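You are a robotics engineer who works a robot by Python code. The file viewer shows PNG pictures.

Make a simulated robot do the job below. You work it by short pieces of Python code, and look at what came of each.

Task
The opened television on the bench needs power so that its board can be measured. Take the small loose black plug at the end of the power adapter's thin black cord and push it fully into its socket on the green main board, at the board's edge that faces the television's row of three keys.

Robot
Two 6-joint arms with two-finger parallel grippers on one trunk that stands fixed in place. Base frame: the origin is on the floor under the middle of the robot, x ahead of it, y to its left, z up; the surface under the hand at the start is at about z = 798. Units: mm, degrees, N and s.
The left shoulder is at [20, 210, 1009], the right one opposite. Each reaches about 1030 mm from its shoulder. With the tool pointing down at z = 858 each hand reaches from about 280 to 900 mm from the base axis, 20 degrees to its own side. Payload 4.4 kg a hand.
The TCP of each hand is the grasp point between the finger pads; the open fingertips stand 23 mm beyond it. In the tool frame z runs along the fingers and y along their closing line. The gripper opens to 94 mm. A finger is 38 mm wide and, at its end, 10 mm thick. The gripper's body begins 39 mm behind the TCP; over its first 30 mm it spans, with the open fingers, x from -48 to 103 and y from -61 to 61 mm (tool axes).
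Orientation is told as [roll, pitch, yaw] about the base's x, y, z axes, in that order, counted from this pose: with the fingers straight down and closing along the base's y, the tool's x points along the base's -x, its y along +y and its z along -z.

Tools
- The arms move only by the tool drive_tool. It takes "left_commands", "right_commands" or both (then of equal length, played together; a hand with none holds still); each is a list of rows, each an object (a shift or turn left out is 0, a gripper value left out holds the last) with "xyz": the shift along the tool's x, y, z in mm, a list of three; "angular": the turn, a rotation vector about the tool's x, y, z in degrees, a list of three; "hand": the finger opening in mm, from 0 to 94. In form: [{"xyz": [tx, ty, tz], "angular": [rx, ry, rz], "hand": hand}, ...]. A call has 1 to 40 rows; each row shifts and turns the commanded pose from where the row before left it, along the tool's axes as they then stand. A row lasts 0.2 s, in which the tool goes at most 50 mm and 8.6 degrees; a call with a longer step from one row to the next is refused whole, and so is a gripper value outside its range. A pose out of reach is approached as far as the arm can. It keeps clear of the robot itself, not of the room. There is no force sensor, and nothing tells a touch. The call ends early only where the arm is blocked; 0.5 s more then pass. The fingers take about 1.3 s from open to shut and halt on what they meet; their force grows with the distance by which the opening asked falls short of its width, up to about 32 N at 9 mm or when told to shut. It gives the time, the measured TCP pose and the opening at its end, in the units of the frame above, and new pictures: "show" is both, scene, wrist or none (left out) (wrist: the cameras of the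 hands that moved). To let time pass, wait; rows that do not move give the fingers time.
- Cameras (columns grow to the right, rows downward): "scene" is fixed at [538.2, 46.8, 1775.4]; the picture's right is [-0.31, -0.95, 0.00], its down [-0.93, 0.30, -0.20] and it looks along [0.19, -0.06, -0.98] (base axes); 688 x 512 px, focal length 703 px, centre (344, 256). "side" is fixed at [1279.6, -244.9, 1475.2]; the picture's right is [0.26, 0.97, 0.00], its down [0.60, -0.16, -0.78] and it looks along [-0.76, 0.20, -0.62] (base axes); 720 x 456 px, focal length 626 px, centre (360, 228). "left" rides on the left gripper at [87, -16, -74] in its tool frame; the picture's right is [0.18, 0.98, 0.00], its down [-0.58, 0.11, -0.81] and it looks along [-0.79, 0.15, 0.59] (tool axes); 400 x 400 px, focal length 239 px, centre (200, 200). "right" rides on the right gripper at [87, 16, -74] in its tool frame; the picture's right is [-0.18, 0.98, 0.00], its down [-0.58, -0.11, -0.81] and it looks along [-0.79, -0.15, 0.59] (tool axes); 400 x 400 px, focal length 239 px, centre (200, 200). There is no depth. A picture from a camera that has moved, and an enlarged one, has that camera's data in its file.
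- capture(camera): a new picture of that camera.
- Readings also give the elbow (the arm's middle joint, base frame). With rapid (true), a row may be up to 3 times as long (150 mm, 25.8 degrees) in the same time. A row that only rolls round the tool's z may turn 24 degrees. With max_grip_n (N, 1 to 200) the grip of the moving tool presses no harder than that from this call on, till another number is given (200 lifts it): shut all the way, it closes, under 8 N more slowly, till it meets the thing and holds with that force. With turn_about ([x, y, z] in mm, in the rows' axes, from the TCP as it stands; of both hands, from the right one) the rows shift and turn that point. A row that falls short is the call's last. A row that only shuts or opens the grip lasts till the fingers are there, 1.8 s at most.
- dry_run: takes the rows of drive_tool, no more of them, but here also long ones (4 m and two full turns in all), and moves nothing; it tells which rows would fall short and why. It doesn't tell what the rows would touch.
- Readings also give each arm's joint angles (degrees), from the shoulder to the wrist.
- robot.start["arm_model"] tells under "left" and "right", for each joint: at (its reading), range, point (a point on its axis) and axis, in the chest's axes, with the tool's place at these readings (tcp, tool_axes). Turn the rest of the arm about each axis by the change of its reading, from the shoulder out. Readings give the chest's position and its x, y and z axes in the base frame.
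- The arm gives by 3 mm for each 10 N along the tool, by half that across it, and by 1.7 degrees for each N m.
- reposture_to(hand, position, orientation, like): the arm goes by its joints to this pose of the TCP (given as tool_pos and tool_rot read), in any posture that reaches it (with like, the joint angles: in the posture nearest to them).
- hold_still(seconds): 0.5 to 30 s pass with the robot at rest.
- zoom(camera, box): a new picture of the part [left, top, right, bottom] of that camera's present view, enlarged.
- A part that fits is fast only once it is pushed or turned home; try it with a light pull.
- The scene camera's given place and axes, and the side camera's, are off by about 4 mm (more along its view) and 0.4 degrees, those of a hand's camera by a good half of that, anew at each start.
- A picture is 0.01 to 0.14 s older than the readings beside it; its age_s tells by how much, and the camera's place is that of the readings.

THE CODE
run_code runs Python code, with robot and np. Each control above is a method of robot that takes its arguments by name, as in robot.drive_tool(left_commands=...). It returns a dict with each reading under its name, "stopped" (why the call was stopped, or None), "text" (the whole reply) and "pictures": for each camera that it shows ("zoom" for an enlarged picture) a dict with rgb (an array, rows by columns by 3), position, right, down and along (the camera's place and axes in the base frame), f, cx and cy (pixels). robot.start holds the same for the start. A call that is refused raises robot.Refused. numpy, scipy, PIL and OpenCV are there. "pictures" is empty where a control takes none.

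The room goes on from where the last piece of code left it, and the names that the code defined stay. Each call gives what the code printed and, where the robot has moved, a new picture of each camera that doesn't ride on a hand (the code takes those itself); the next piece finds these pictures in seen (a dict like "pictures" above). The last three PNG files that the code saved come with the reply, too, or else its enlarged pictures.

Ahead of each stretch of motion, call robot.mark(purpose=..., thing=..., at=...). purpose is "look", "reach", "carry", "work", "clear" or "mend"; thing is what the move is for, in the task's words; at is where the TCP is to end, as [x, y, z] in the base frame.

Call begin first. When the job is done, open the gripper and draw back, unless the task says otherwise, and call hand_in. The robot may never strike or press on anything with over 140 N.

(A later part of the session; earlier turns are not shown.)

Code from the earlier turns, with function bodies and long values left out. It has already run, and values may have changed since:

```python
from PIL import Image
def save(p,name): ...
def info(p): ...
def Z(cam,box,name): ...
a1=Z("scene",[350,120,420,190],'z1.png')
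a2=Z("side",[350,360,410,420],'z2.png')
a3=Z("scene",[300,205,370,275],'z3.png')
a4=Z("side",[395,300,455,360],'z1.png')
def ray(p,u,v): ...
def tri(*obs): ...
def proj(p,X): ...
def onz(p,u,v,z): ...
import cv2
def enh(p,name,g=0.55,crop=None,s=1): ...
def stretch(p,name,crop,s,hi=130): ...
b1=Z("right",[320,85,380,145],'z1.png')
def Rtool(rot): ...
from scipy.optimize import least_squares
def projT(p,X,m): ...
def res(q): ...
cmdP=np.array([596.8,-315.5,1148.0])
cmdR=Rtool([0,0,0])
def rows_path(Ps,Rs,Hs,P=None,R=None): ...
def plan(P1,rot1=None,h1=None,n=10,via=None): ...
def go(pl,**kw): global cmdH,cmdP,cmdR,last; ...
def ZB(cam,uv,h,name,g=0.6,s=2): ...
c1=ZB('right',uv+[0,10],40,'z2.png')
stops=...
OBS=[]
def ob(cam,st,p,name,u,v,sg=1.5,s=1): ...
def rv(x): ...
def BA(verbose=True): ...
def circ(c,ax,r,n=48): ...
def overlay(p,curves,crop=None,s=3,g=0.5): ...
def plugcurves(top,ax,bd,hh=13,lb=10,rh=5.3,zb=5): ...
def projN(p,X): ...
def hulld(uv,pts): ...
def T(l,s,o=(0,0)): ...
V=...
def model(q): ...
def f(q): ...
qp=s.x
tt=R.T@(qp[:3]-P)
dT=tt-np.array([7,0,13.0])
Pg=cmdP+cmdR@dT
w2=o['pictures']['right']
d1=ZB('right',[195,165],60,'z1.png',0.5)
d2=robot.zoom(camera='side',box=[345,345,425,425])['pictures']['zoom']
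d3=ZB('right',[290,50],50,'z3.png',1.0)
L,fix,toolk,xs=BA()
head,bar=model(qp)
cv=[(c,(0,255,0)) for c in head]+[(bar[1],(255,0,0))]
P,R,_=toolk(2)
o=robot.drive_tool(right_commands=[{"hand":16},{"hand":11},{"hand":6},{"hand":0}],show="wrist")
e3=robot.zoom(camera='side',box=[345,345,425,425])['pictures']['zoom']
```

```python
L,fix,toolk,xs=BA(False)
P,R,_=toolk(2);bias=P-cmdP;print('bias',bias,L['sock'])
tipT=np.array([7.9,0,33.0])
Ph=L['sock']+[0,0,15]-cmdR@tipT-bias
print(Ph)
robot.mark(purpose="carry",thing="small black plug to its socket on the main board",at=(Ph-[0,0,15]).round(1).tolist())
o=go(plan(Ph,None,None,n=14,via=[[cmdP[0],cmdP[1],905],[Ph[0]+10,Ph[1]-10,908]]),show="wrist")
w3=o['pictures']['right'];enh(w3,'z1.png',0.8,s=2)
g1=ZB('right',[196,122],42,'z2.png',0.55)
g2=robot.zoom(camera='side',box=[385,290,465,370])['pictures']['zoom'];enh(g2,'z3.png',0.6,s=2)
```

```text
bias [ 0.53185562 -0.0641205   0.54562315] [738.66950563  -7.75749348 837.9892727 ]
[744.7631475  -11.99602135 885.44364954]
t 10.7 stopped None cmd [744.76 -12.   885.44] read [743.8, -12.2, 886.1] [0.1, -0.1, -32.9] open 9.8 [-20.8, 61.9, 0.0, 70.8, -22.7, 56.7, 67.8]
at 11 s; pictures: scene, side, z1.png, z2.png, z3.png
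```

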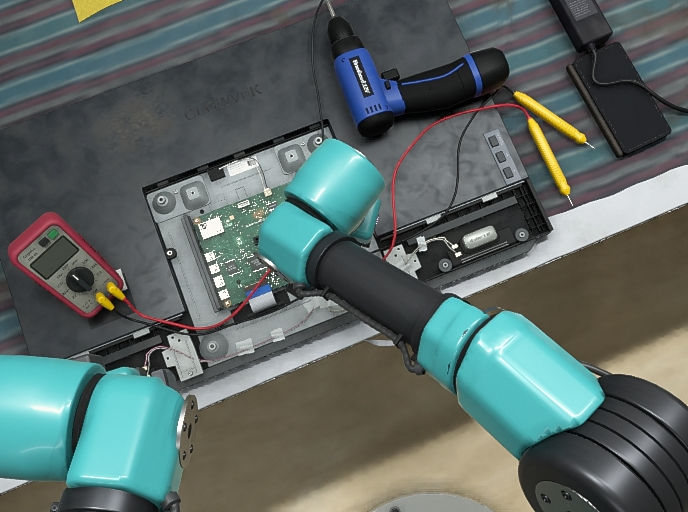

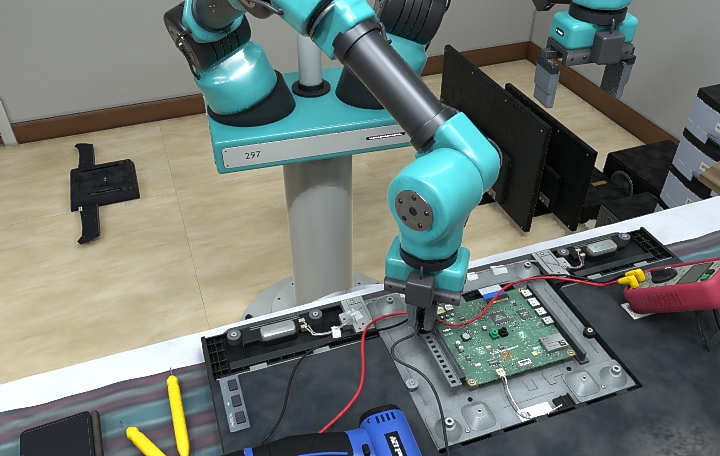

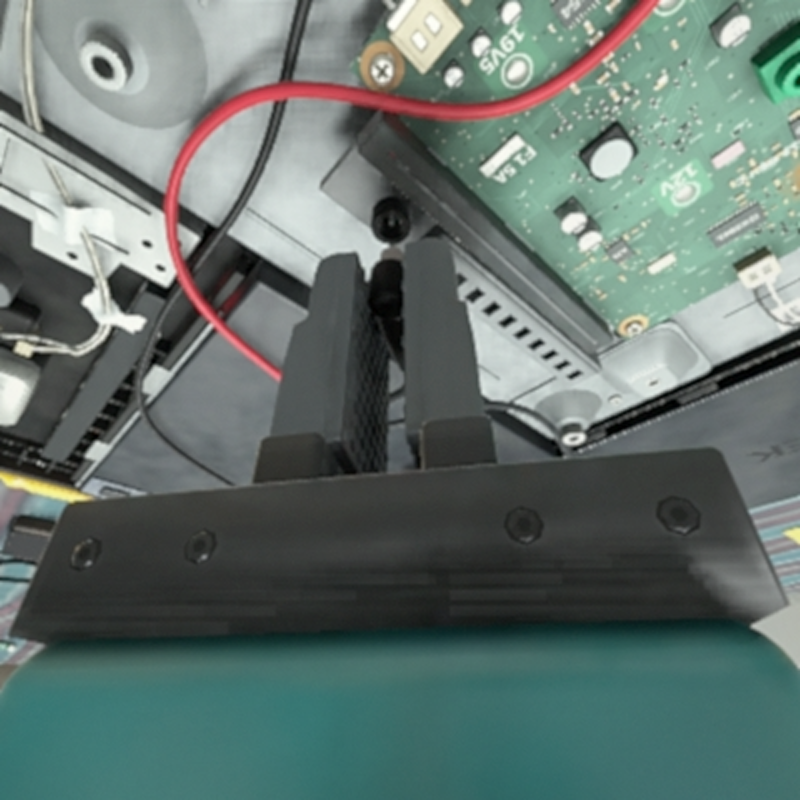

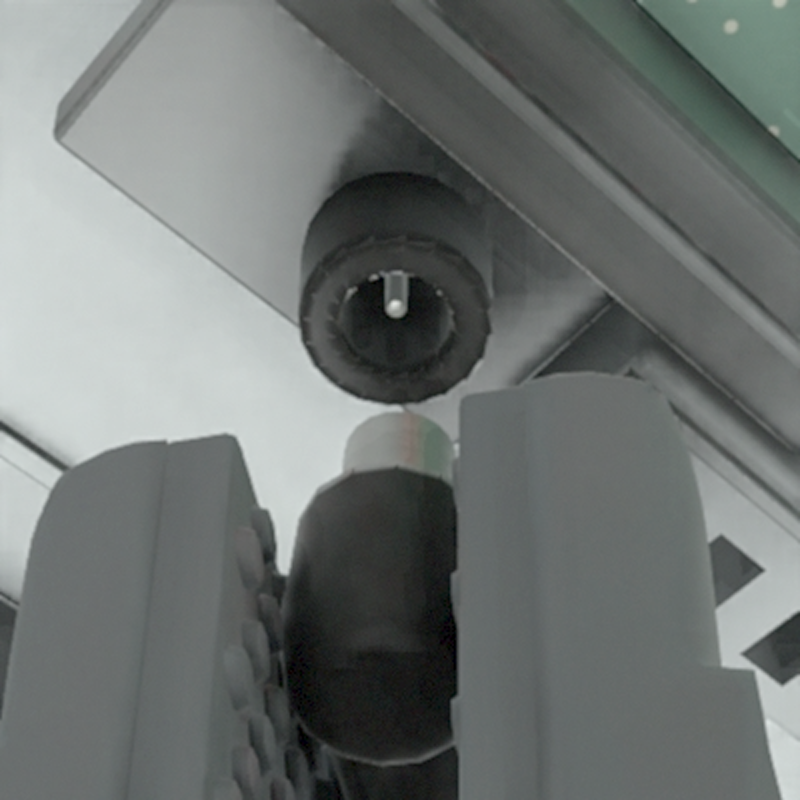

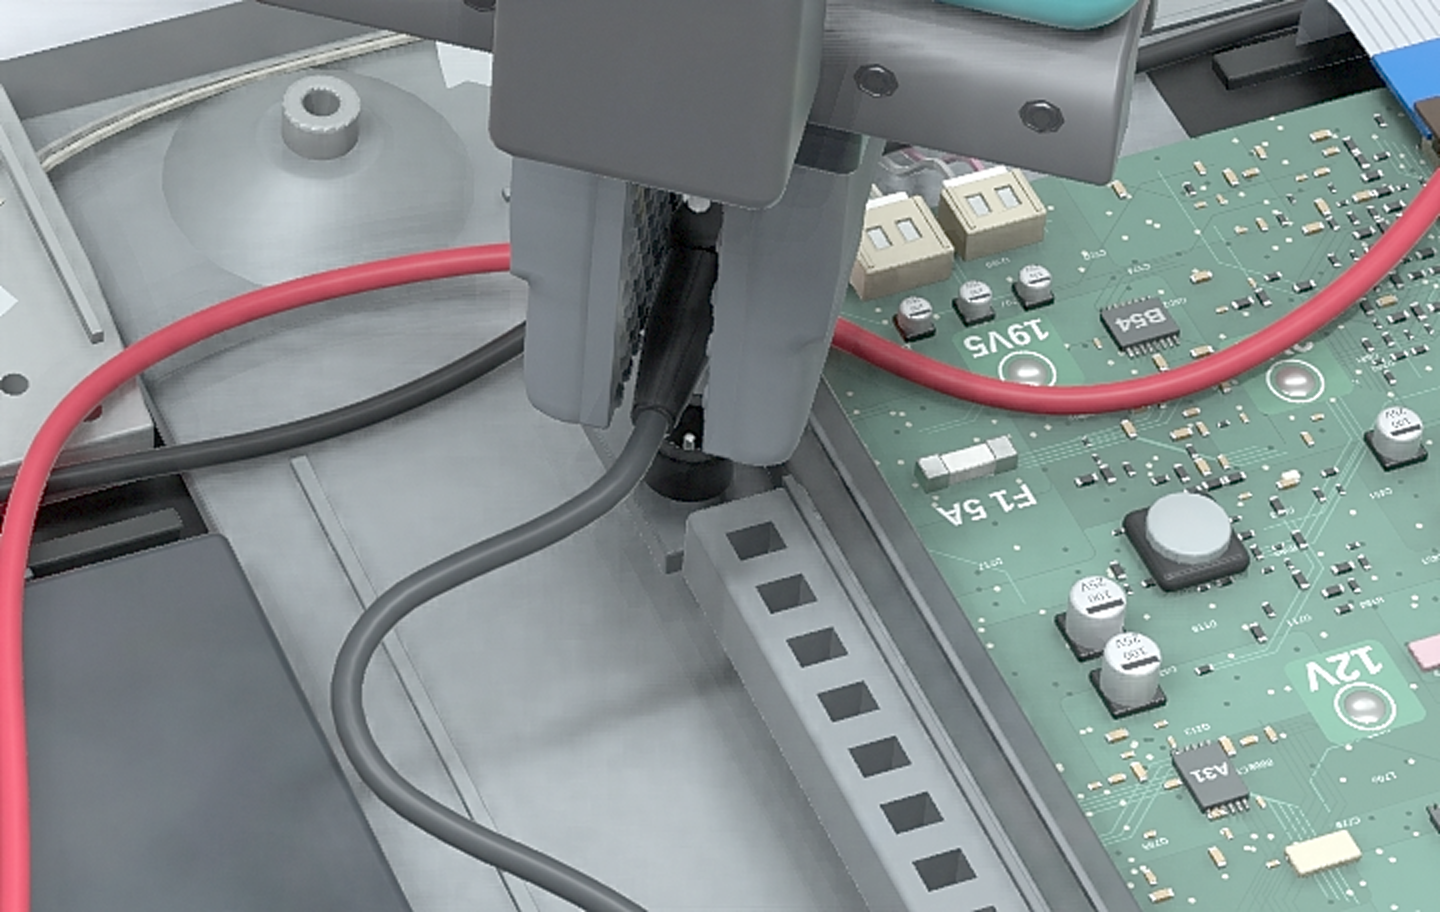

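```python
g3=ZB('right',[225,45],45,'z1.png',1.0)
g4=ZB('right',[196,125],30,'z2.png',0.45)
g5=robot.zoom(camera='side',box=[395,300,455,360])['pictures']['zoom'];
im=(np.clip(np.asarray(g5['rgb'])[60:330,230:460]/150.,0,1)**0.7*255).astype('uint8');Image.fromarray(cv2.resize(im,None,fx=4,fy=4,interpolation=cv2.INTER_CUBIC)).save('z3.png')
print(info(g4))
```

```text
{'position': [680.2, 50.5, 959.9], 'right': [0.6882, 0.7256, 0.0023], 'down': [0.4263, -0.4069, 0.8079], 'along': [0.5871, -0.5549, -0.5893], 'f': 1591.3, 'cx': 226.7, 'cy': 700.0, 'age_s': 0.087, 'rgb': (400, 400, 3)}
at 11 s; pictures: z1.png, z2.png, z3.png
```

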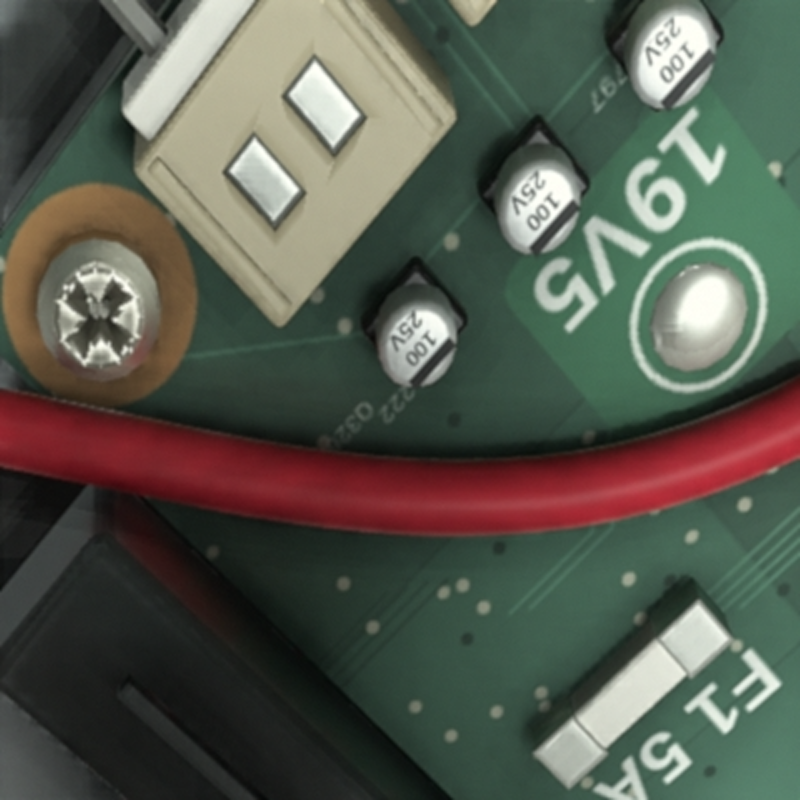

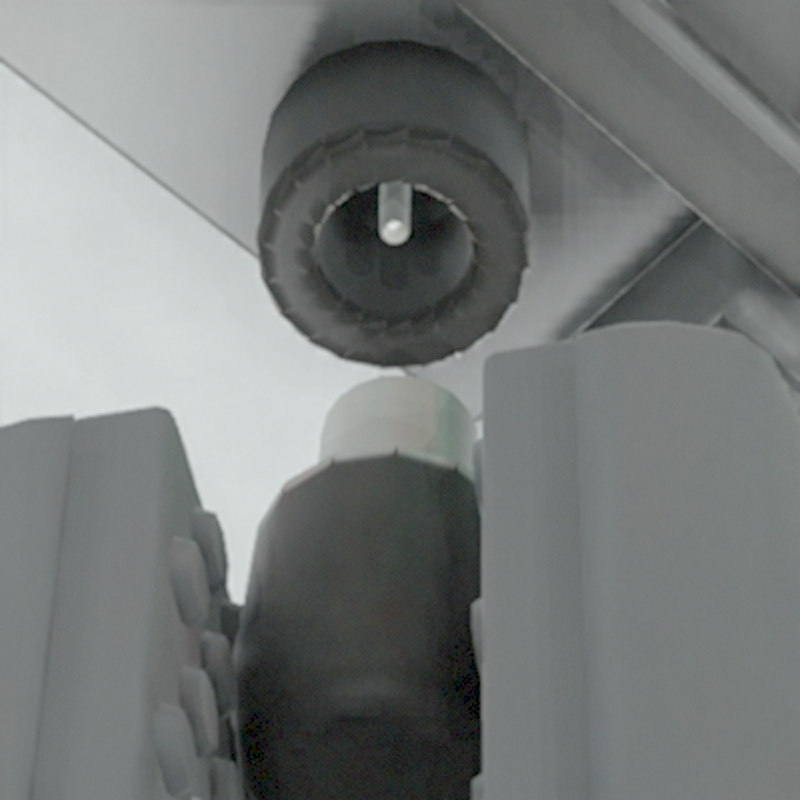

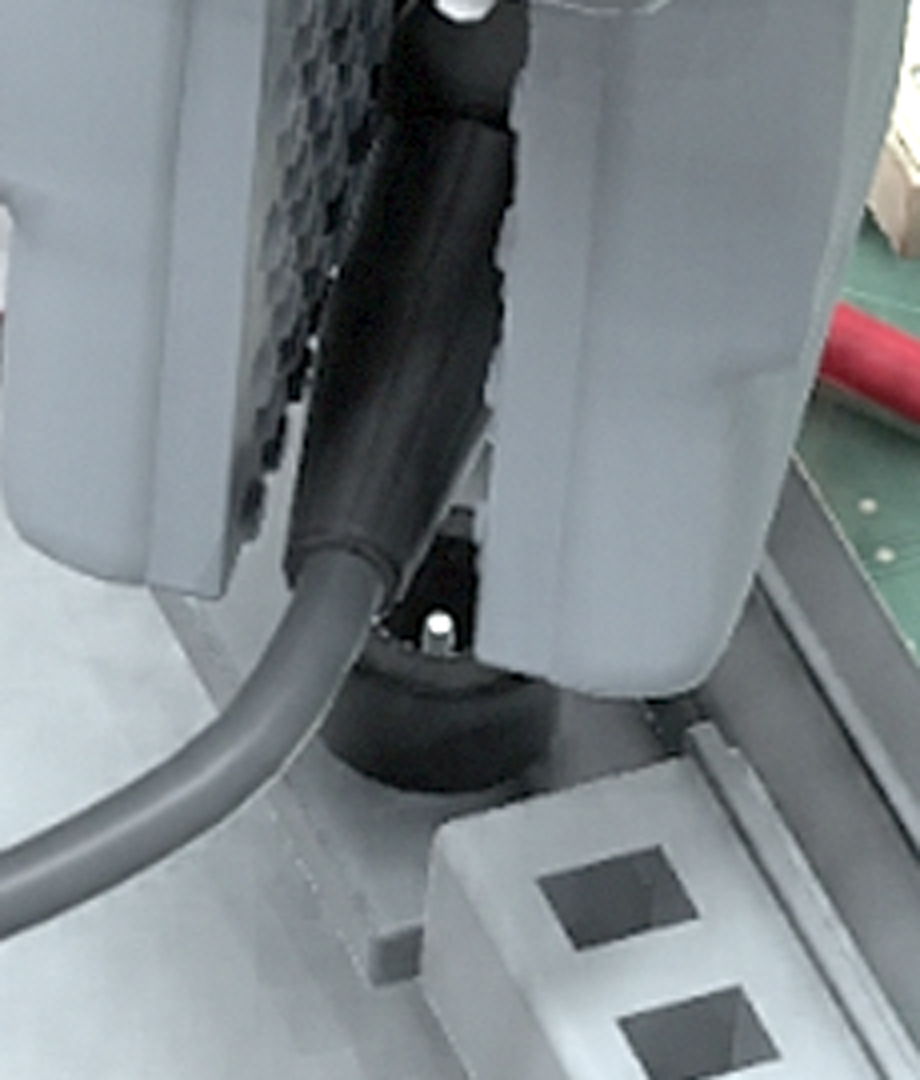

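```python
stops.append(dict(P=np.array([744.6,-12.0,885.9]),R=Rtool([0.03,-0.03,-32.97]),h=9.4/2))
ob('hand',3,g4,'sock',394,251,3,2);ob('hand',3,g4,'pin',394,230,2.5,2)
ob('hand',3,g1,'pc1',57,138,4,2)
ob('hand',3,g3,'scr',99,316,4,2);ob('hand',3,g3,'tp',698,316,4,2)
ob('hand',3,w3,'boss2',574,437,1.2,2)
for n,uv in dict(cap1=(417,343),cap2=(537,211),cap3=(672,62),k1=(265,181),k2=(324,106),fu1=(571,754),fu2=(695,634)).items(): ob('hand',3,g3,n,*uv,sg=3,s=2)
for n,uv in dict(cap1=(127,420),cap2=(166,404),cap3=(207,389),k1=(206,448),k2=(226,441),fu1=(162,277),fu2=(204,262)).items(): ob('scene',None,a3,n,*uv,sg=1.5)
for n,uv in dict(cap1=(490,130),cap2=(530,119),cap3=(570,108),k1=(464,81),k2=(485,77),fu1=(502,235),fu2=(547,223)).items(): ob('side',None,a4,n,*uv,sg=1.5)
ob('side',None,g5,'pin',230+438/4,60+627/4,1)
ob('side',3,g5,'F--',230+221/4,60+599/4,1.5);ob('side',3,g5,'F-+',230+475/4,60+658/4,1.5)
for n,uv in {'F+-':(166,405),'F++':(483,355),'O-':(74,416),'O+':(575,339)}.items(): ob('hand',3,g4,n,*uv,sg=7,s=2)
L,fix,toolk,xs=BA()
P,R,_=toolk(3);print('sock in tool',R.T@(L['sock']-P),'pin',R.T@(L['pin']-P))
# refit the plug with the close view
V=[(fix('scene',None,a1),)+V[0][1:],(fix('side',None,a2),)+V[1][1:],(fix('hand',0,b1),)+V[2][1:],(fix('hand',1,c1),)+V[3][1:],
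   (fix('hand',2,d1),T([(405,155),(372,161),(345,180),(333,205),(327,280),(331,320),(350,348),(375,362),(402,366),(430,360),(455,343),(473,315),(478,265),(474,200),(462,177),(438,160)],2),T([(364,155),(370,138),(385,126),(405,122),(425,126),(440,140)],2))]
s=least_squares(f,np.r_[qp[:12],np.zeros(10)]);qp=s.x
print(qp.round(2),np.degrees(qp[3:5]))
P2,R2,_=toolk(2);topT=R2.T@(qp[:3]-P2);axT=R2.T@np.array([qp[3],qp[4],-1]);tipT=topT+axT*(qp[7]+qp[8]);print(topT,axT,tipT)
head,bar=model(qp)
tr=lambda c:(R@(R2.T@(c-P2).T)).T+P
cv=[(tr(c),(0,255,0)) for c in head]+[(tr(bar[1]),(255,0,0)),(circ(L['sock'],[0,0,1],3.3),(255,255,0)),(circ(L['sock']-[0,0,.4],[0,0,1],5.7),(255,255,0)),(circ(L['sock']-[0,0,7],[0,0,1],5.7),(0,255,255))]
Image.fromarray(overlay(fix('hand',3,g1),cv,[100,70,300,400],3)).save('z1.png')
Image.fromarray(overlay(fix('side',None,g5),cv,[260,30,420,300],4)).save('z2.png')
```

```text
scene [-1.86 -0.34  0.64  0.12  0.2  -0.04] side [-4.92  1.46 -3.44 -0.03 -0.02 -0.3 ] 
mount [-2.76  1.14  3.27 -0.01  0.06  0.2 ] finger [  0.94 -29.29  18.38  22.94   3.38]
stop 0 [ 596.67 -315.82 1147.96] [-0.13 -0.32  0.06 -0.    0.06  0.04 -0.06]
stop 1 [819.25 -93.11 925.77] [-0.15  0.29  0.17 -0.02  0.01  0.02 -0.08]
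stop 2 [817.51 -94.18 857.79] [ 0.31 -0.38  0.19 -0.01  0.01 -0.04  0.27]
stop 3 [744.71 -11.61 885.52] [ 0.11  0.39 -0.38  0.01 -0.02  0.   -0.07]
boot [ 834.23 -104.95  840.06] [0.45 0.44 0.64]
boss [811.94 -47.28 825.14] [0.41 0.42 0.61]
boss2 [883.79 -26.7  834.84] [0.51 0.48 0.65]
cap1 [723.56  27.1  833.07] [0.47 0.51 0.75]
cap2 [723.19  34.84 833.26] [0.47 0.51 0.76]
cap3 [722.79  42.72 833.39] [0.48 0.52 0.77]
fu1 [747.12  20.17 832.11] [0.48 0.5  0.72]
fu2 [746.72  28.84 831.73] [0.49 0.5  0.72]
k1 [712.58  26.4  834.99] [0.47 0.51 0.77]
k2 [712.5   30.09 834.67] [0.47 0.51 0.78]
pc1 [719.71 -17.05 831.4 ] [0.46 0.49 0.74]
pc2 [751.19 -14.79 831.63] [0.48 0.49 0.79]
pin [739.02  -8.15 836.44] [0.43 0.45 0.64]
rc1 [751.58 -12.8  838.25] [0.47 0.49 0.78]
rib [842.36 -39.3  816.58] [0.45 0.45 0.65]
scr [711.86  15.64 831.53] [0.47 0.51 0.8 ]
scr2 [891.61  -4.97 819.53] [0.53 0.52 0.72]
sock [738.78  -7.97 838.42] [0.44 0.47 0.69]
top [810.75 -89.52 843.77] [0.43 0.42 0.64]
tp [734.11  37.71 829.51] [0.49 0.52 0.79]
big hand 0 T+ [0.8 3.2]
big scene None cap1 [ 52.6 -20.5]
big scene None cap3 [-53.2  19.3]
big scene None k1 [13.9 -4.5]
big scene None k2 [-12.    4.6]
big scene None fu1 [ 27.9 -10. ]
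big scene None fu2 [-28.9  10.8]
sock in tool [ 6.99184037 -0.21000579 47.09573155] pin [ 6.69335396 -0.22554982 49.07416029]
[ 8.1066e+02 -8.9320e+01  8.4498e+02  1.0000e-02  0.0000e+00  5.3700e+00
  5.0300e+00  1.2380e+01  6.7700e+00  3.6700e+00  3.7500e+00  3.0200e+00
  1.4000e-01 -3.0000e-02 -1.2000e-01  4.2000e-01 -3.2000e-01  2.3000e-01
  0.0000e+00 -1.8000e-01 -4.0000e-02 -3.1000e-01] [0.64852997 0.21943675]
[ 8.40215763  0.33742131 12.80754358] [-0.00688924  0.00902589  1.00000693] [ 8.27020657  0.51029605 31.96088693]
at 11 s; pictures: z1.png, z2.png
```

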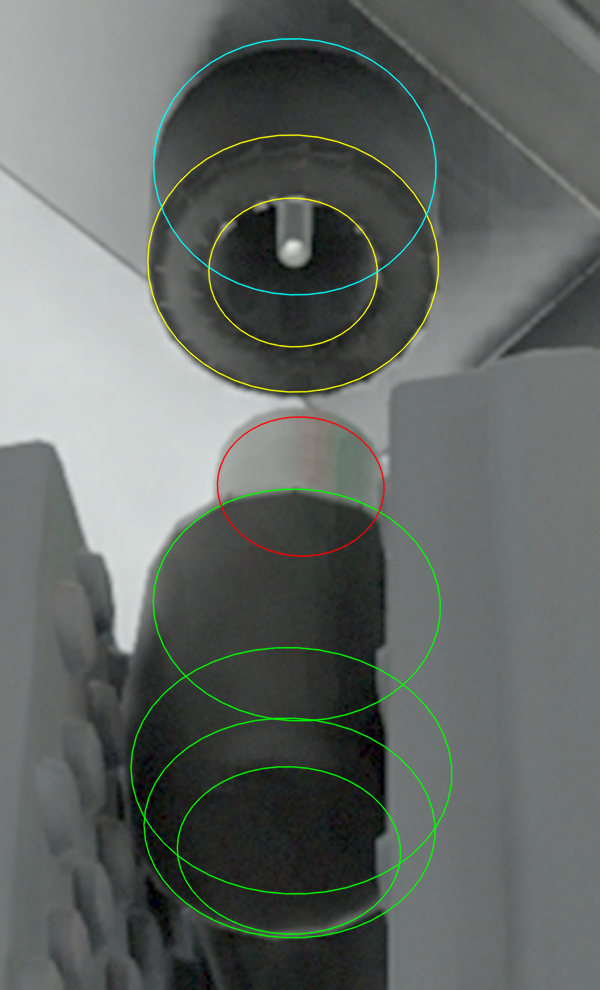

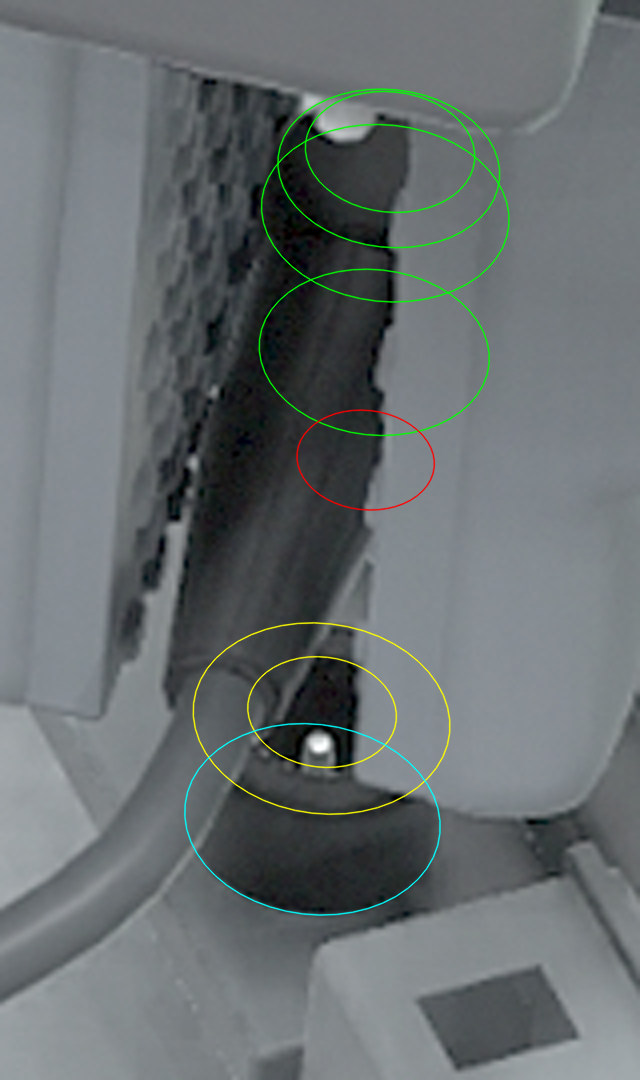

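```python
sw=dict(cap1='cap3',cap3='cap1',k1='k2',k2='k1',fu1='fu2',fu2='fu1')
OBS[:]=[(o[:3]+(sw[o[3]],)+o[4:]) if (o[0]=='scene' and o[3] in sw) else o for o in OBS]
L,fix,toolk,xs=BA()
P,R,_=toolk(3);sT=R.T@(L['sock']-P);print('sock in tool',sT,'pin',R.T@(L['pin']-P))
V=[(fix('scene',None,a1),)+V[0][1:],(fix('side',None,a2),)+V[1][1:],(fix('hand',0,b1),)+V[2][1:],(fix('hand',1,c1),)+V[3][1:],(fix('hand',2,d1),)+V[4][1:]]
s=least_squares(f,np.r_[qp[:12],np.zeros(10)]);qp=s.x
np.set_printoptions(suppress=True)
print(qp.round(2),np.degrees(qp[3:5]))
P2,R2,_=toolk(2);topT=R2.T@(qp[:3]-P2);axT=R2.T@np.array([qp[3],qp[4],-1]);tipT=topT+axT*(qp[7]+qp[8]);print(topT,axT,tipT)
# barrel tip outline in the present picture, for several assumed tip depths
bp=T([(321,440),(326,415),(342,394),(368,380),(398,375),(425,379),(450,393),(468,413)],2)
pg=fix('hand',3,g4)
for zt in (31.5,32.3,33):
    def fb(q):
        c=[circ(P+R@np.array([q[0],q[1],z]),R[:,2],q[2]) for z in (zt,zt-7)]
        return hulld(projN(pg,np.vstack(c)),bp)
    s=least_squares(fb,[8,0,3]);print(zt,s.x.round(2),s.fun.round(1))
```

```text
scene [-2.07 -0.71 -0.08  0.14  0.18 -0.05] side [-5.09  1.44 -3.19 -0.03 -0.05 -0.3 ] 
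mount [-2.68  1.18  3.17  0.    0.07  0.21] finger [  0.96 -29.35  18.4   22.94   3.39]
stop 0 [ 596.66 -315.82 1147.97] [-0.14 -0.32  0.07  0.    0.06  0.04 -0.04]
stop 1 [819.24 -93.1  925.76] [-0.16  0.3   0.16 -0.03  0.01  0.01 -0.09]
stop 2 [817.49 -94.19 857.75] [ 0.29 -0.39  0.15 -0.01  0.01 -0.04  0.26]
stop 3 [744.76 -11.61 885.57] [ 0.16  0.39 -0.33  0.   -0.    0.01 -0.08]
boot [ 834.21 -104.93  840.01] [0.45 0.44 0.64]
boss [811.93 -47.25 825.06] [0.41 0.42 0.61]
boss2 [883.79 -26.65 834.81] [0.51 0.48 0.65]
cap1 [723.67  26.96 832.94] [0.47 0.5  0.74]
cap2 [723.22  34.86 833.2 ] [0.47 0.51 0.75]
cap3 [722.71  42.86 833.34] [0.48 0.52 0.76]
fu1 [747.29  20.   832.06] [0.46 0.49 0.7 ]
fu2 [746.68  28.96 831.7 ] [0.47 0.5  0.71]
k1 [712.67  26.32 834.87] [0.47 0.5  0.76]
k2 [712.48  30.27 834.69] [0.47 0.51 0.77]
pc1 [719.73 -17.06 831.39] [0.46 0.49 0.74]
pc2 [751.21 -14.78 831.59] [0.47 0.49 0.78]
pin [739.06  -8.16 836.43] [0.43 0.45 0.64]
rc1 [751.6  -12.79 838.2 ] [0.47 0.49 0.77]
rib [842.35 -39.26 816.5 ] [0.45 0.45 0.65]
scr [711.88  15.64 831.47] [0.47 0.51 0.8 ]
scr2 [891.6   -4.93 819.47] [0.53 0.52 0.72]
sock [738.81  -7.98 838.42] [0.44 0.47 0.69]
top [810.73 -89.49 843.7 ] [0.43 0.42 0.64]
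tp [734.14  37.74 829.45] [0.49 0.52 0.79]
big hand 0 T+ [0.7 3.3]
sock in tool [ 6.98605688 -0.22087    47.15108981] pin [ 6.68197438 -0.2345917  49.13966795]
[810.63 -89.3  845.     0.01   0.     5.37   5.03  12.44   6.77   3.59
   3.8    3.02   0.1   -0.03  -0.13   0.46  -0.32   0.23  -0.02  -0.18
  -0.06  -0.3 ] [0.65181164 0.19314432]
[ 8.427939    0.35563851 12.74717119] [-0.00719247  0.00871554  1.00000655] [ 8.28973966  0.52310294 31.96175584]
31.5 [9.12 0.59 2.97] [-0.1  0.1  0.2 -0.2 -0.   0.2 -0.2  0.1]
32.3 [8.53 0.46 2.99] [-0.1  0.1  0.2 -0.2 -0.   0.2 -0.2  0.1]
33 [8.02 0.34 3.01] [-0.1  0.1  0.2 -0.2 -0.   0.2 -0.2  0.1]
at 11 s; pictures: none, as the robot has not moved
```

```python
tipT=np.array([8.5,0.45,32.3])
P1=cmdP+cmdR@np.array([-1.6,-0.67,12.6])
robot.mark(purpose="carry",thing="small black plug to its socket on the main board",at=P1.round(1).tolist())
o=go(plan(P1,None,None,n=4),show="wrist")
w4=o['pictures']['right']
h1=ZB('right',[196,125],30,'z1.png',0.45)
h3=ZB('right',[225,60],45,'z2.png',1.0)
h2=robot.zoom(camera='side',box=[395,300,455,360])['pictures']['zoom'];
def sidecrop(p,name):
    im=(np.clip(np.asarray(p['rgb'])[60:330,230:460]/150.,0,1)**0.7*255).astype('uint8');Image.fromarray(cv2.resize(im,None,fx=4,fy=4,interpolation=cv2.INTER_CUBIC)).save(name)
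sidecrop(h2,'z3.png')
```

```text
t 11.8 stopped None cmd [745.74 -13.43 872.84] read [745.6, -12.6, 873.1] [0.1, -0.1, -32.9] open 9.8 [-20.3, 62.9, 0.0, 70.8, -23.0, 55.7, 67.8]
at 12 s; pictures: scene, side, z1.png, z2.png, z3.png
```

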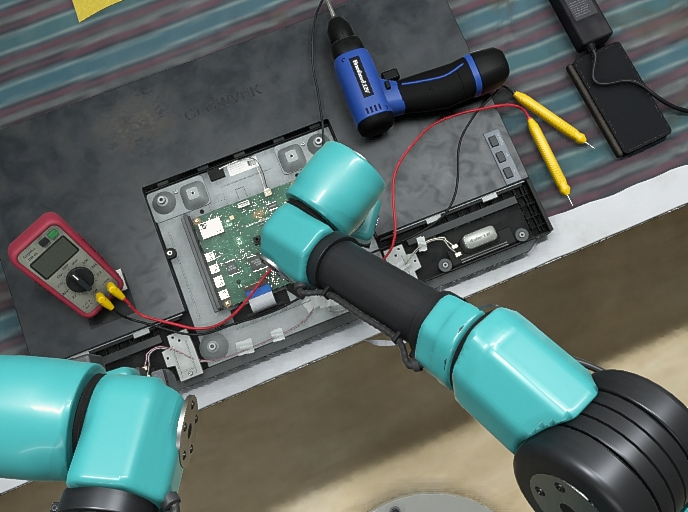

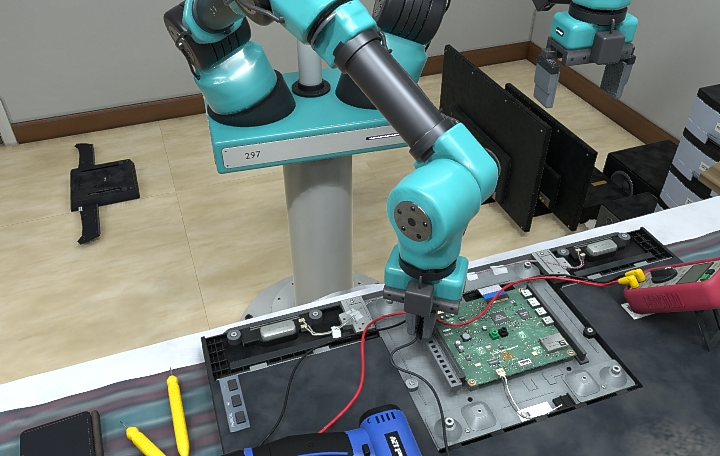

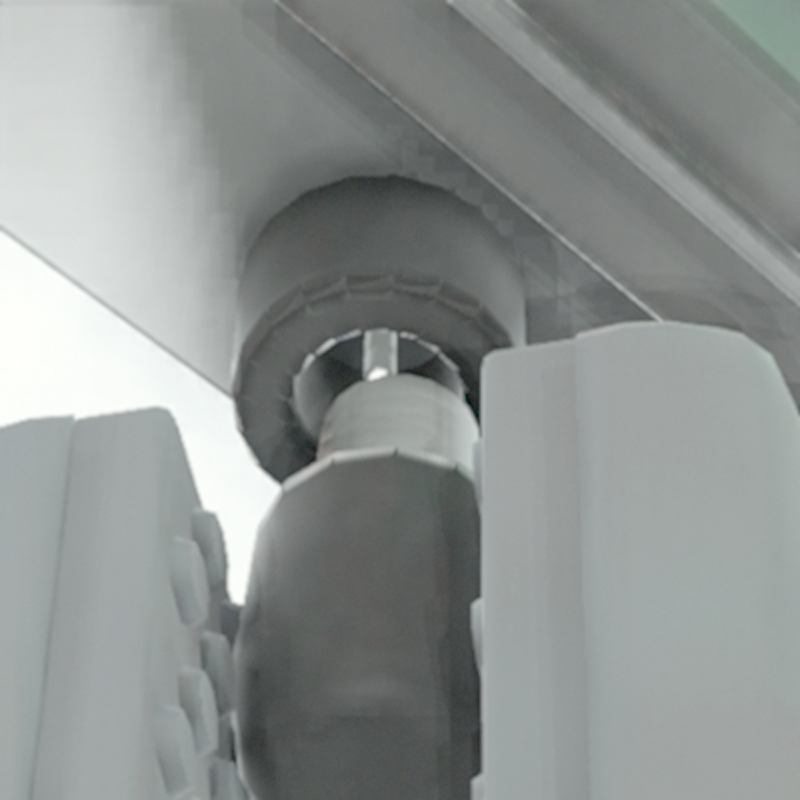

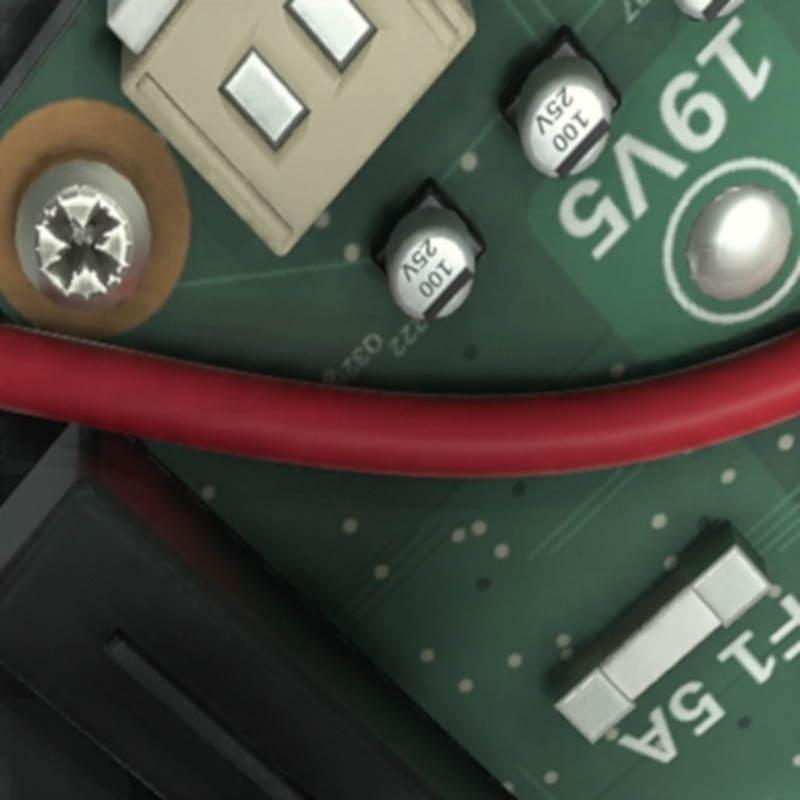

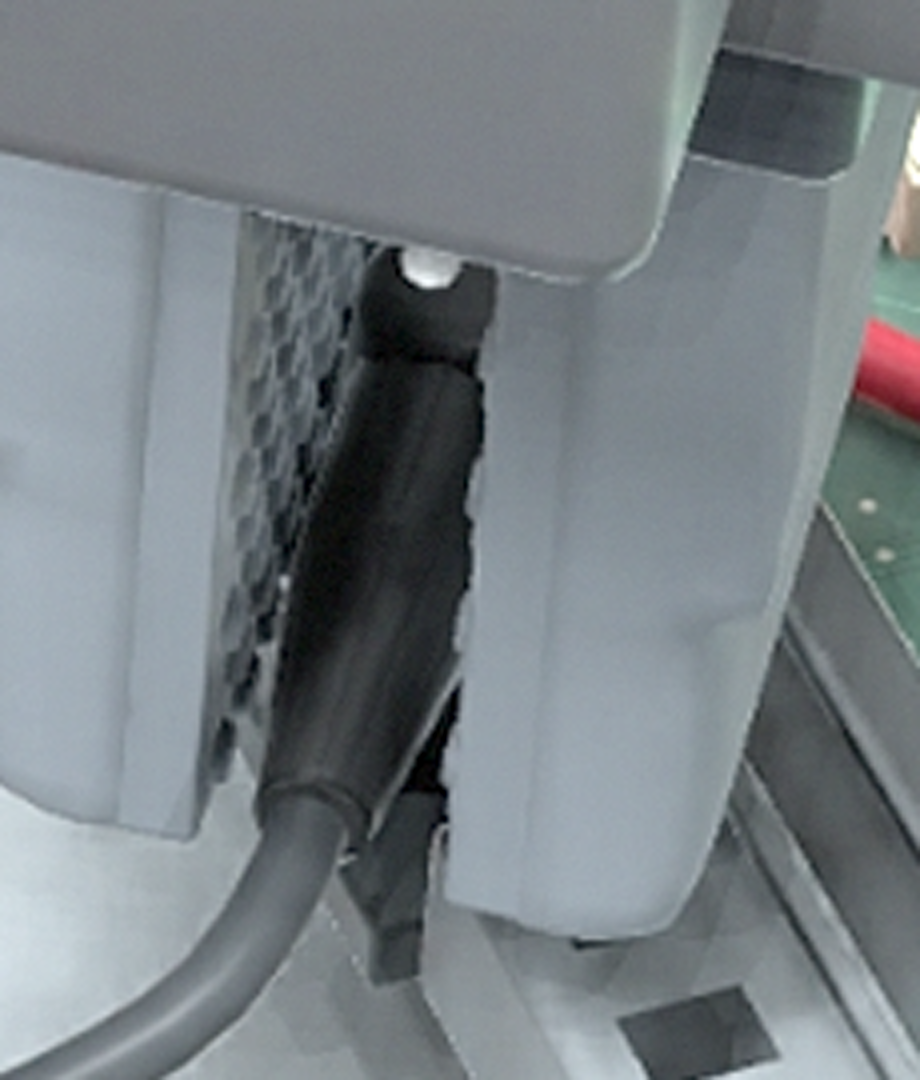

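```python
stops.append(dict(P=np.array([745.7,-12.9,873.0]),R=Rtool([0.03,-0.03,-32.97]),h=9.4/2))
ob('hand',4,h1,'sock',380,401,4,2);ob('hand',4,h1,'pin',379,377,3,2)
for n,uv in dict(scr=(84,239),tp=(740,241),cap1=(432,273),cap2=(565,129),k1=(264,97),k2=(331,20),fu1=(594,705),fu2=(730,583)).items(): ob('hand',4,h3,n,*uv,sg=3,s=2)
ob('side',4,h2,'F--',230+191/4,60+839/4,1.5);ob('side',4,h2,'F-+',230+446/4,60+899/4,1.5)
L,fix,toolk,xs=BA()
P,R,_=toolk(4);sT=R.T@(L['sock']-P);print('sock in tool',sT,'pin',R.T@(L['pin']-P))
cv=[(circ(P+R@tipT,R[:,2],3),(255,0,0)),(circ(P+R@np.array([tipT[0],tipT[1],sT[2]]),R[:,2],3),(255,0,255)),(circ(L['sock'],[0,0,1],3.3),(255,255,0)),(circ(L['sock']-[0,0,.4],[0,0,1],5.7),(255,255,0))]
Image.fromarray(overlay(fix('hand',4,h1),cv,[90,70,290,300],4)).save('z1.png')
```

```text
scene [-2.1  -0.65 -0.03  0.14  0.19 -0.05] side [-5.12  1.24 -3.54 -0.01 -0.02 -0.3 ] 
mount [-2.71  1.15  3.17  0.    0.08  0.19] finger [  0.95 -29.35  18.39  22.94   3.39]
stop 0 [ 596.65 -315.87 1148.  ] [-0.15 -0.37  0.1   0.01  0.06  0.04 -0.05]
stop 1 [819.06 -93.13 925.83] [-0.34  0.27  0.23 -0.02  0.01  0.01 -0.08]
stop 2 [817.3  -94.21 857.84] [ 0.1  -0.41  0.24 -0.01  0.01 -0.04  0.27]
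stop 3 [744.55 -11.64 885.69] [-0.05  0.36 -0.21  0.   -0.    0.   -0.07]
stop 4 [746.34 -12.78 872.71] [ 0.64  0.12 -0.29 -0.   -0.    0.04 -0.01]
boot [ 833.99 -104.95  840.11] [0.42 0.4  0.62]
boss [811.7  -47.28 825.19] [0.38 0.37 0.57]
boss2 [883.54 -26.68 834.91] [0.48 0.43 0.62]
cap1 [723.47  26.93 833.14] [0.41 0.41 0.66]
cap2 [722.99  34.83 833.36] [0.41 0.42 0.68]
cap3 [722.48  42.82 833.52] [0.42 0.43 0.69]
fu1 [747.04  19.94 832.2 ] [0.41 0.4  0.62]
fu2 [746.46  28.93 831.88] [0.41 0.41 0.63]
k1 [712.43  26.29 835.03] [0.41 0.42 0.69]
k2 [712.29  30.21 834.92] [0.41 0.42 0.69]
pc1 [719.51 -17.08 831.54] [0.42 0.42 0.68]
pc2 [750.98 -14.81 831.74] [0.43 0.43 0.73]
pin [738.83  -8.2  836.58] [0.38 0.38 0.57]
rc1 [751.38 -12.82 838.35] [0.43 0.43 0.72]
rib [842.11 -39.29 816.63] [0.42 0.4  0.61]
scr [711.66  15.68 831.53] [0.41 0.42 0.72]
scr2 [891.35  -4.96 819.58] [0.5  0.47 0.69]
sock [738.6   -7.99 838.56] [0.39 0.39 0.62]
top [810.52 -89.52 843.82] [0.4  0.38 0.62]
tp [733.88  37.73 829.56] [0.43 0.42 0.71]
big hand 0 T+ [0.8 3.3]
sock in tool [ 9.11496918 -0.20457452 34.14618099] pin [ 8.81482948 -0.25902249 36.11952774]
at 12 s; pictures: z1.png
```

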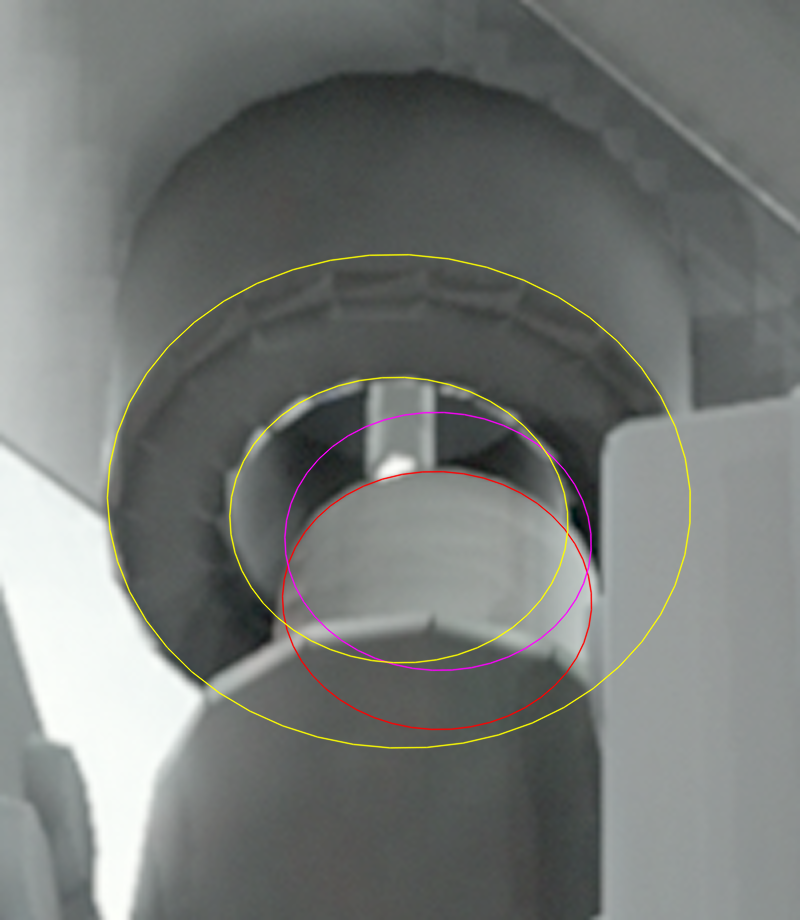

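```python
P1=cmdP+cmdR@np.array([0.45,-0.65,1.4])
robot.mark(purpose="work",thing="push the plug into its socket",at=(cmdP+cmdR@np.array([0.45,-0.65,9])).round(1).tolist())
o=go(plan(P1,None,None,n=2),show="wrist")
i1=ZB('right',[196,125],30,'z1.png',0.45)
i3=ZB('right',[225,60],45,'z2.png',1.0)
i2=robot.zoom(camera='side',box=[395,300,455,360])['pictures']['zoom'];sidecrop(i2,'z3.png')
```

```text
t 12.3 stopped None cmd [745.01 -13.73 871.44] read [746.7, -12.5, 872.2] [0.2, -0.2, -32.9] open 9.8 [-20.3, 62.7, 0.0, 71.3, -23.1, 55.3, 68.0]
at 12 s; pictures: scene, side, z1.png, z2.png, z3.png
```

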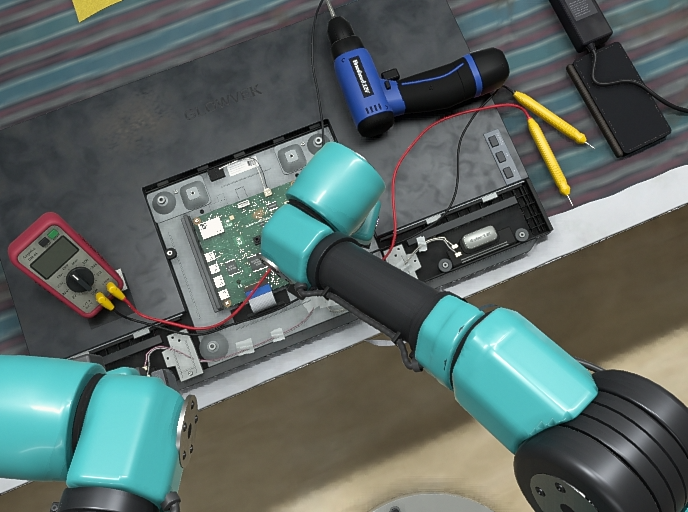

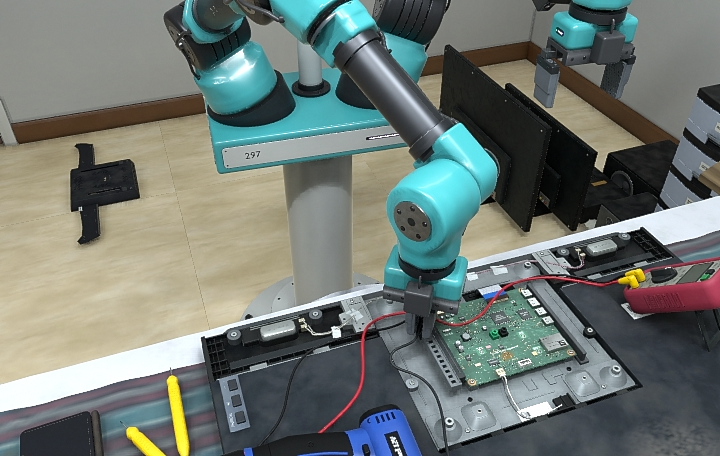

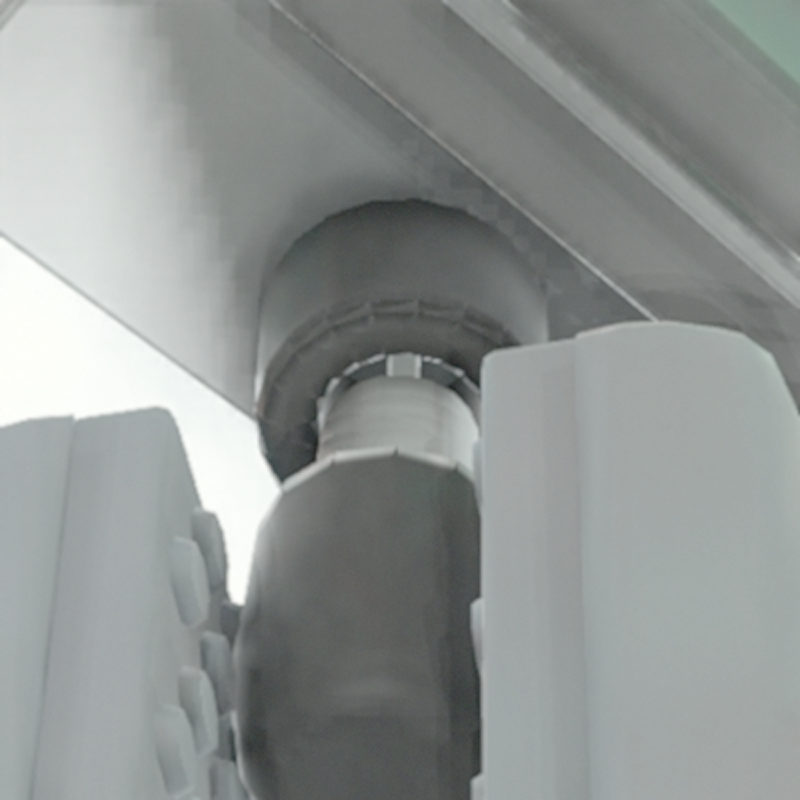

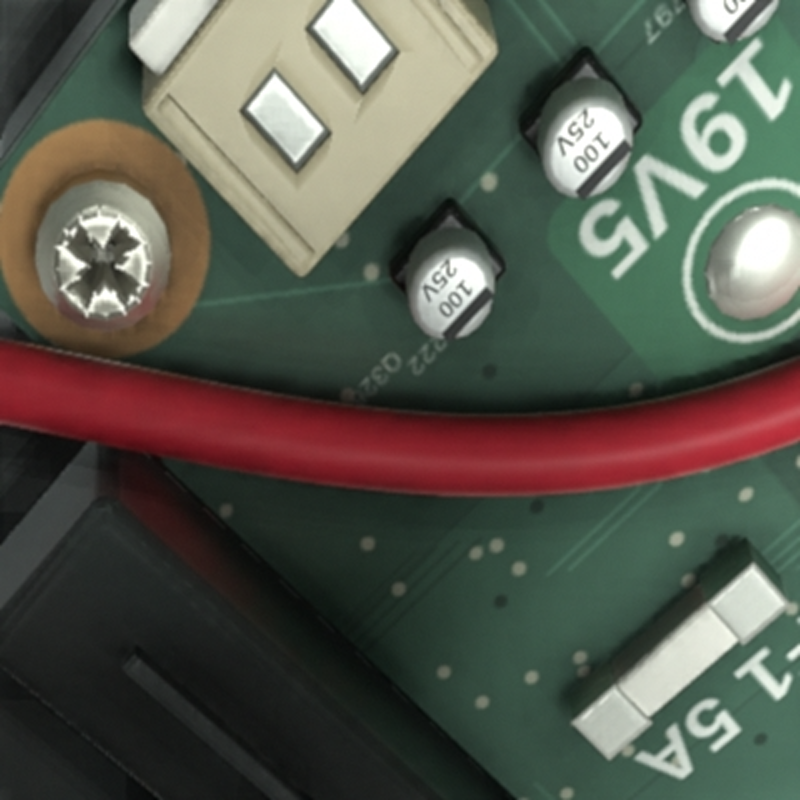

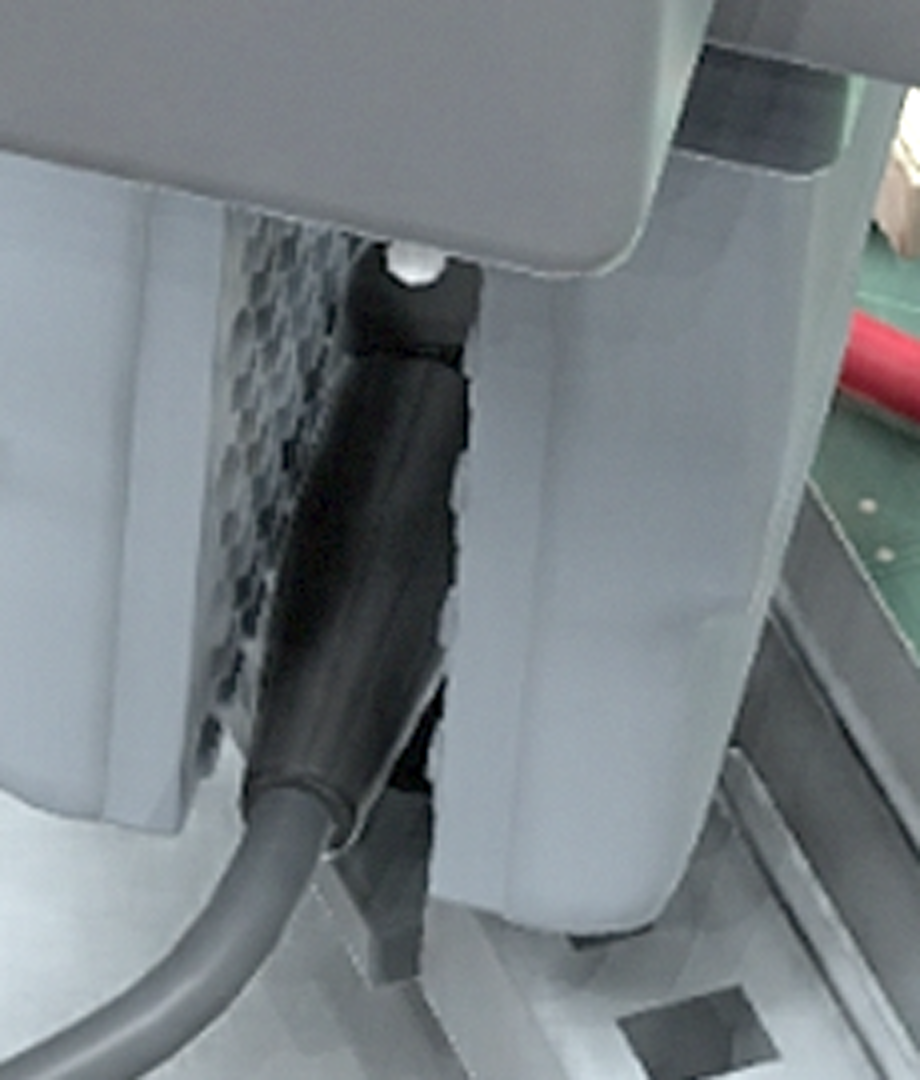

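```python
stops.append(dict(P=np.array([745.7,-13.1,871.9]),R=Rtool([0.08,-0.08,-32.97]),h=9.4/2))
ob('hand',5,i1,'sock',404,425,4,2)
for n,uv in dict(scr=(103,260),tp=(758,261),cap1=(452,293),cap2=(586,149),k1=(286,120),k2=(353,43),fu1=(611,721),fu2=(747,600)).items(): ob('hand',5,i3,n,*uv,sg=3,s=2)
ob('side',5,i2,'F--',230+177/4,60+834/4,1.5);ob('side',5,i2,'F-+',230+431/4,60+894/4,1.5)
L,fix,toolk,xs=BA(False)
for k in (3,4,5):
    P,R,_=toolk(k);sT=R.T@(L['sock']-P);print(k,P.round(2),'sock in tool',sT.round(2),'pin',(R.T@(L['pin']-P)).round(2))
j=ZB('right',[196,125],30,'z1.png',0.45)
print(np.abs(j['rgb'].astype(float)-i1['rgb']).mean(), j['age_s'],i1['age_s'])
print(last['text'])
```

```text
3 [744.67 -11.64 885.67] sock in tool [ 6.99 -0.2  47.13] pin [ 6.69 -0.27 49.1 ]
4 [746.46 -12.78 872.69] sock in tool [ 9.12 -0.2  34.14] pin [ 8.82 -0.27 36.11]
5 [745.38 -13.07 871.94] sock in tool [ 8.39  0.61 33.39] pin [ 8.1   0.53 35.36]
5.1321125 0.066 0.066
time_s: 12.3
left_tool_pos: [589.1, 257.2, 1094.2]
left_tool_rot: [0.0, 0.0, 0.0]
left_opening: 94.0
left_joint angles: [-11.0, 23.3, 0.0, 100.7, -22.4, 61.9, 22.6]
left_elbow: [239.5, 310.2, 1415.9]
right_tool_pos: [746.7, -12.5, 872.2]
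right_tool_rot: [0.2, -0.2, -32.9]
right_opening: 9.8
right_joint angles: [-20.3, 62.7, 0.0, 71.3, -23.1, 55.3, 68.0]
right_elbow: [426.6, -130.1, 1229.1]
right joints allow a turn about the tool's z of: [100.0, -240.0]
chest position: [-1.3, 1.1, 1007.6]
chest axes: [[1.0, 0.0, 0.0], [0.0, 1.0, 0.0], [0.0, 0.0, 1.0]]
at 12 s; pictures: z1.png
```

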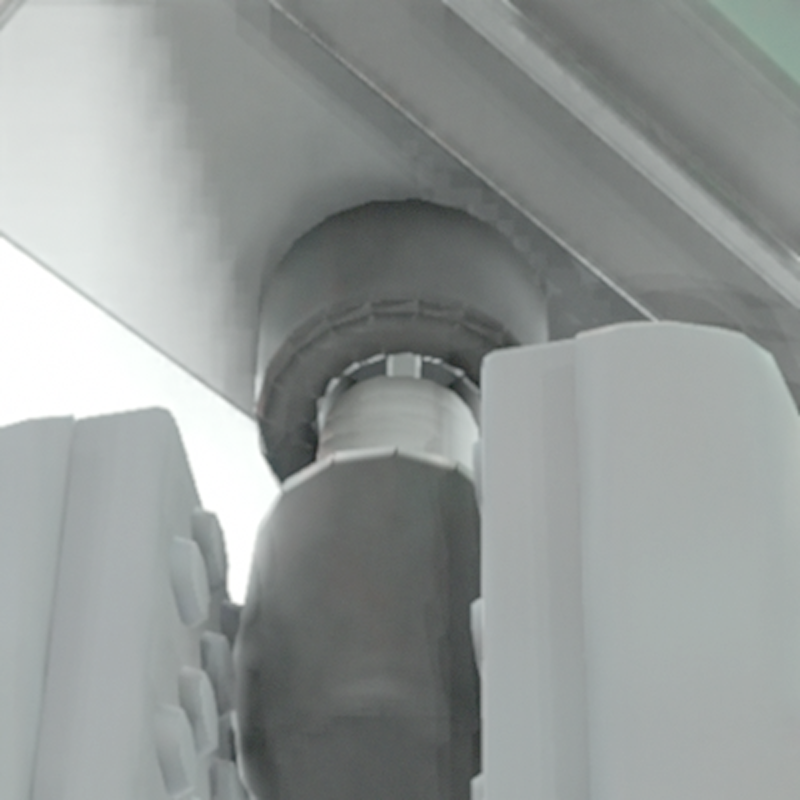

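```python
P5=cmdP.copy()
P1=cmdP+cmdR@np.array([0,0,10.5])
o=go(plan(P1,None,None,n=7),show="wrist")
def look():
    a=ZB('right',[196,140],33,'z1.png',0.45)
    b=ZB('right',[225,75],45,'z2.png',1.0)
    c=robot.zoom(camera='side',box=[395,305,455,365])['pictures']['zoom'];sidecrop(c,'z3.png');return a,b,c
k1,k3,k2=look()
```

```text
t 13.8 stopped None cmd [745.01 -13.73 860.94] read [746.2, -13.4, 865.0] [0.1, 0.0, -32.9] open 9.8 [-20.1, 63.3, 0.0, 71.1, -23.1, 55.0, 67.9]
at 14 s; pictures: scene, side, z1.png, z2.png, z3.png
```

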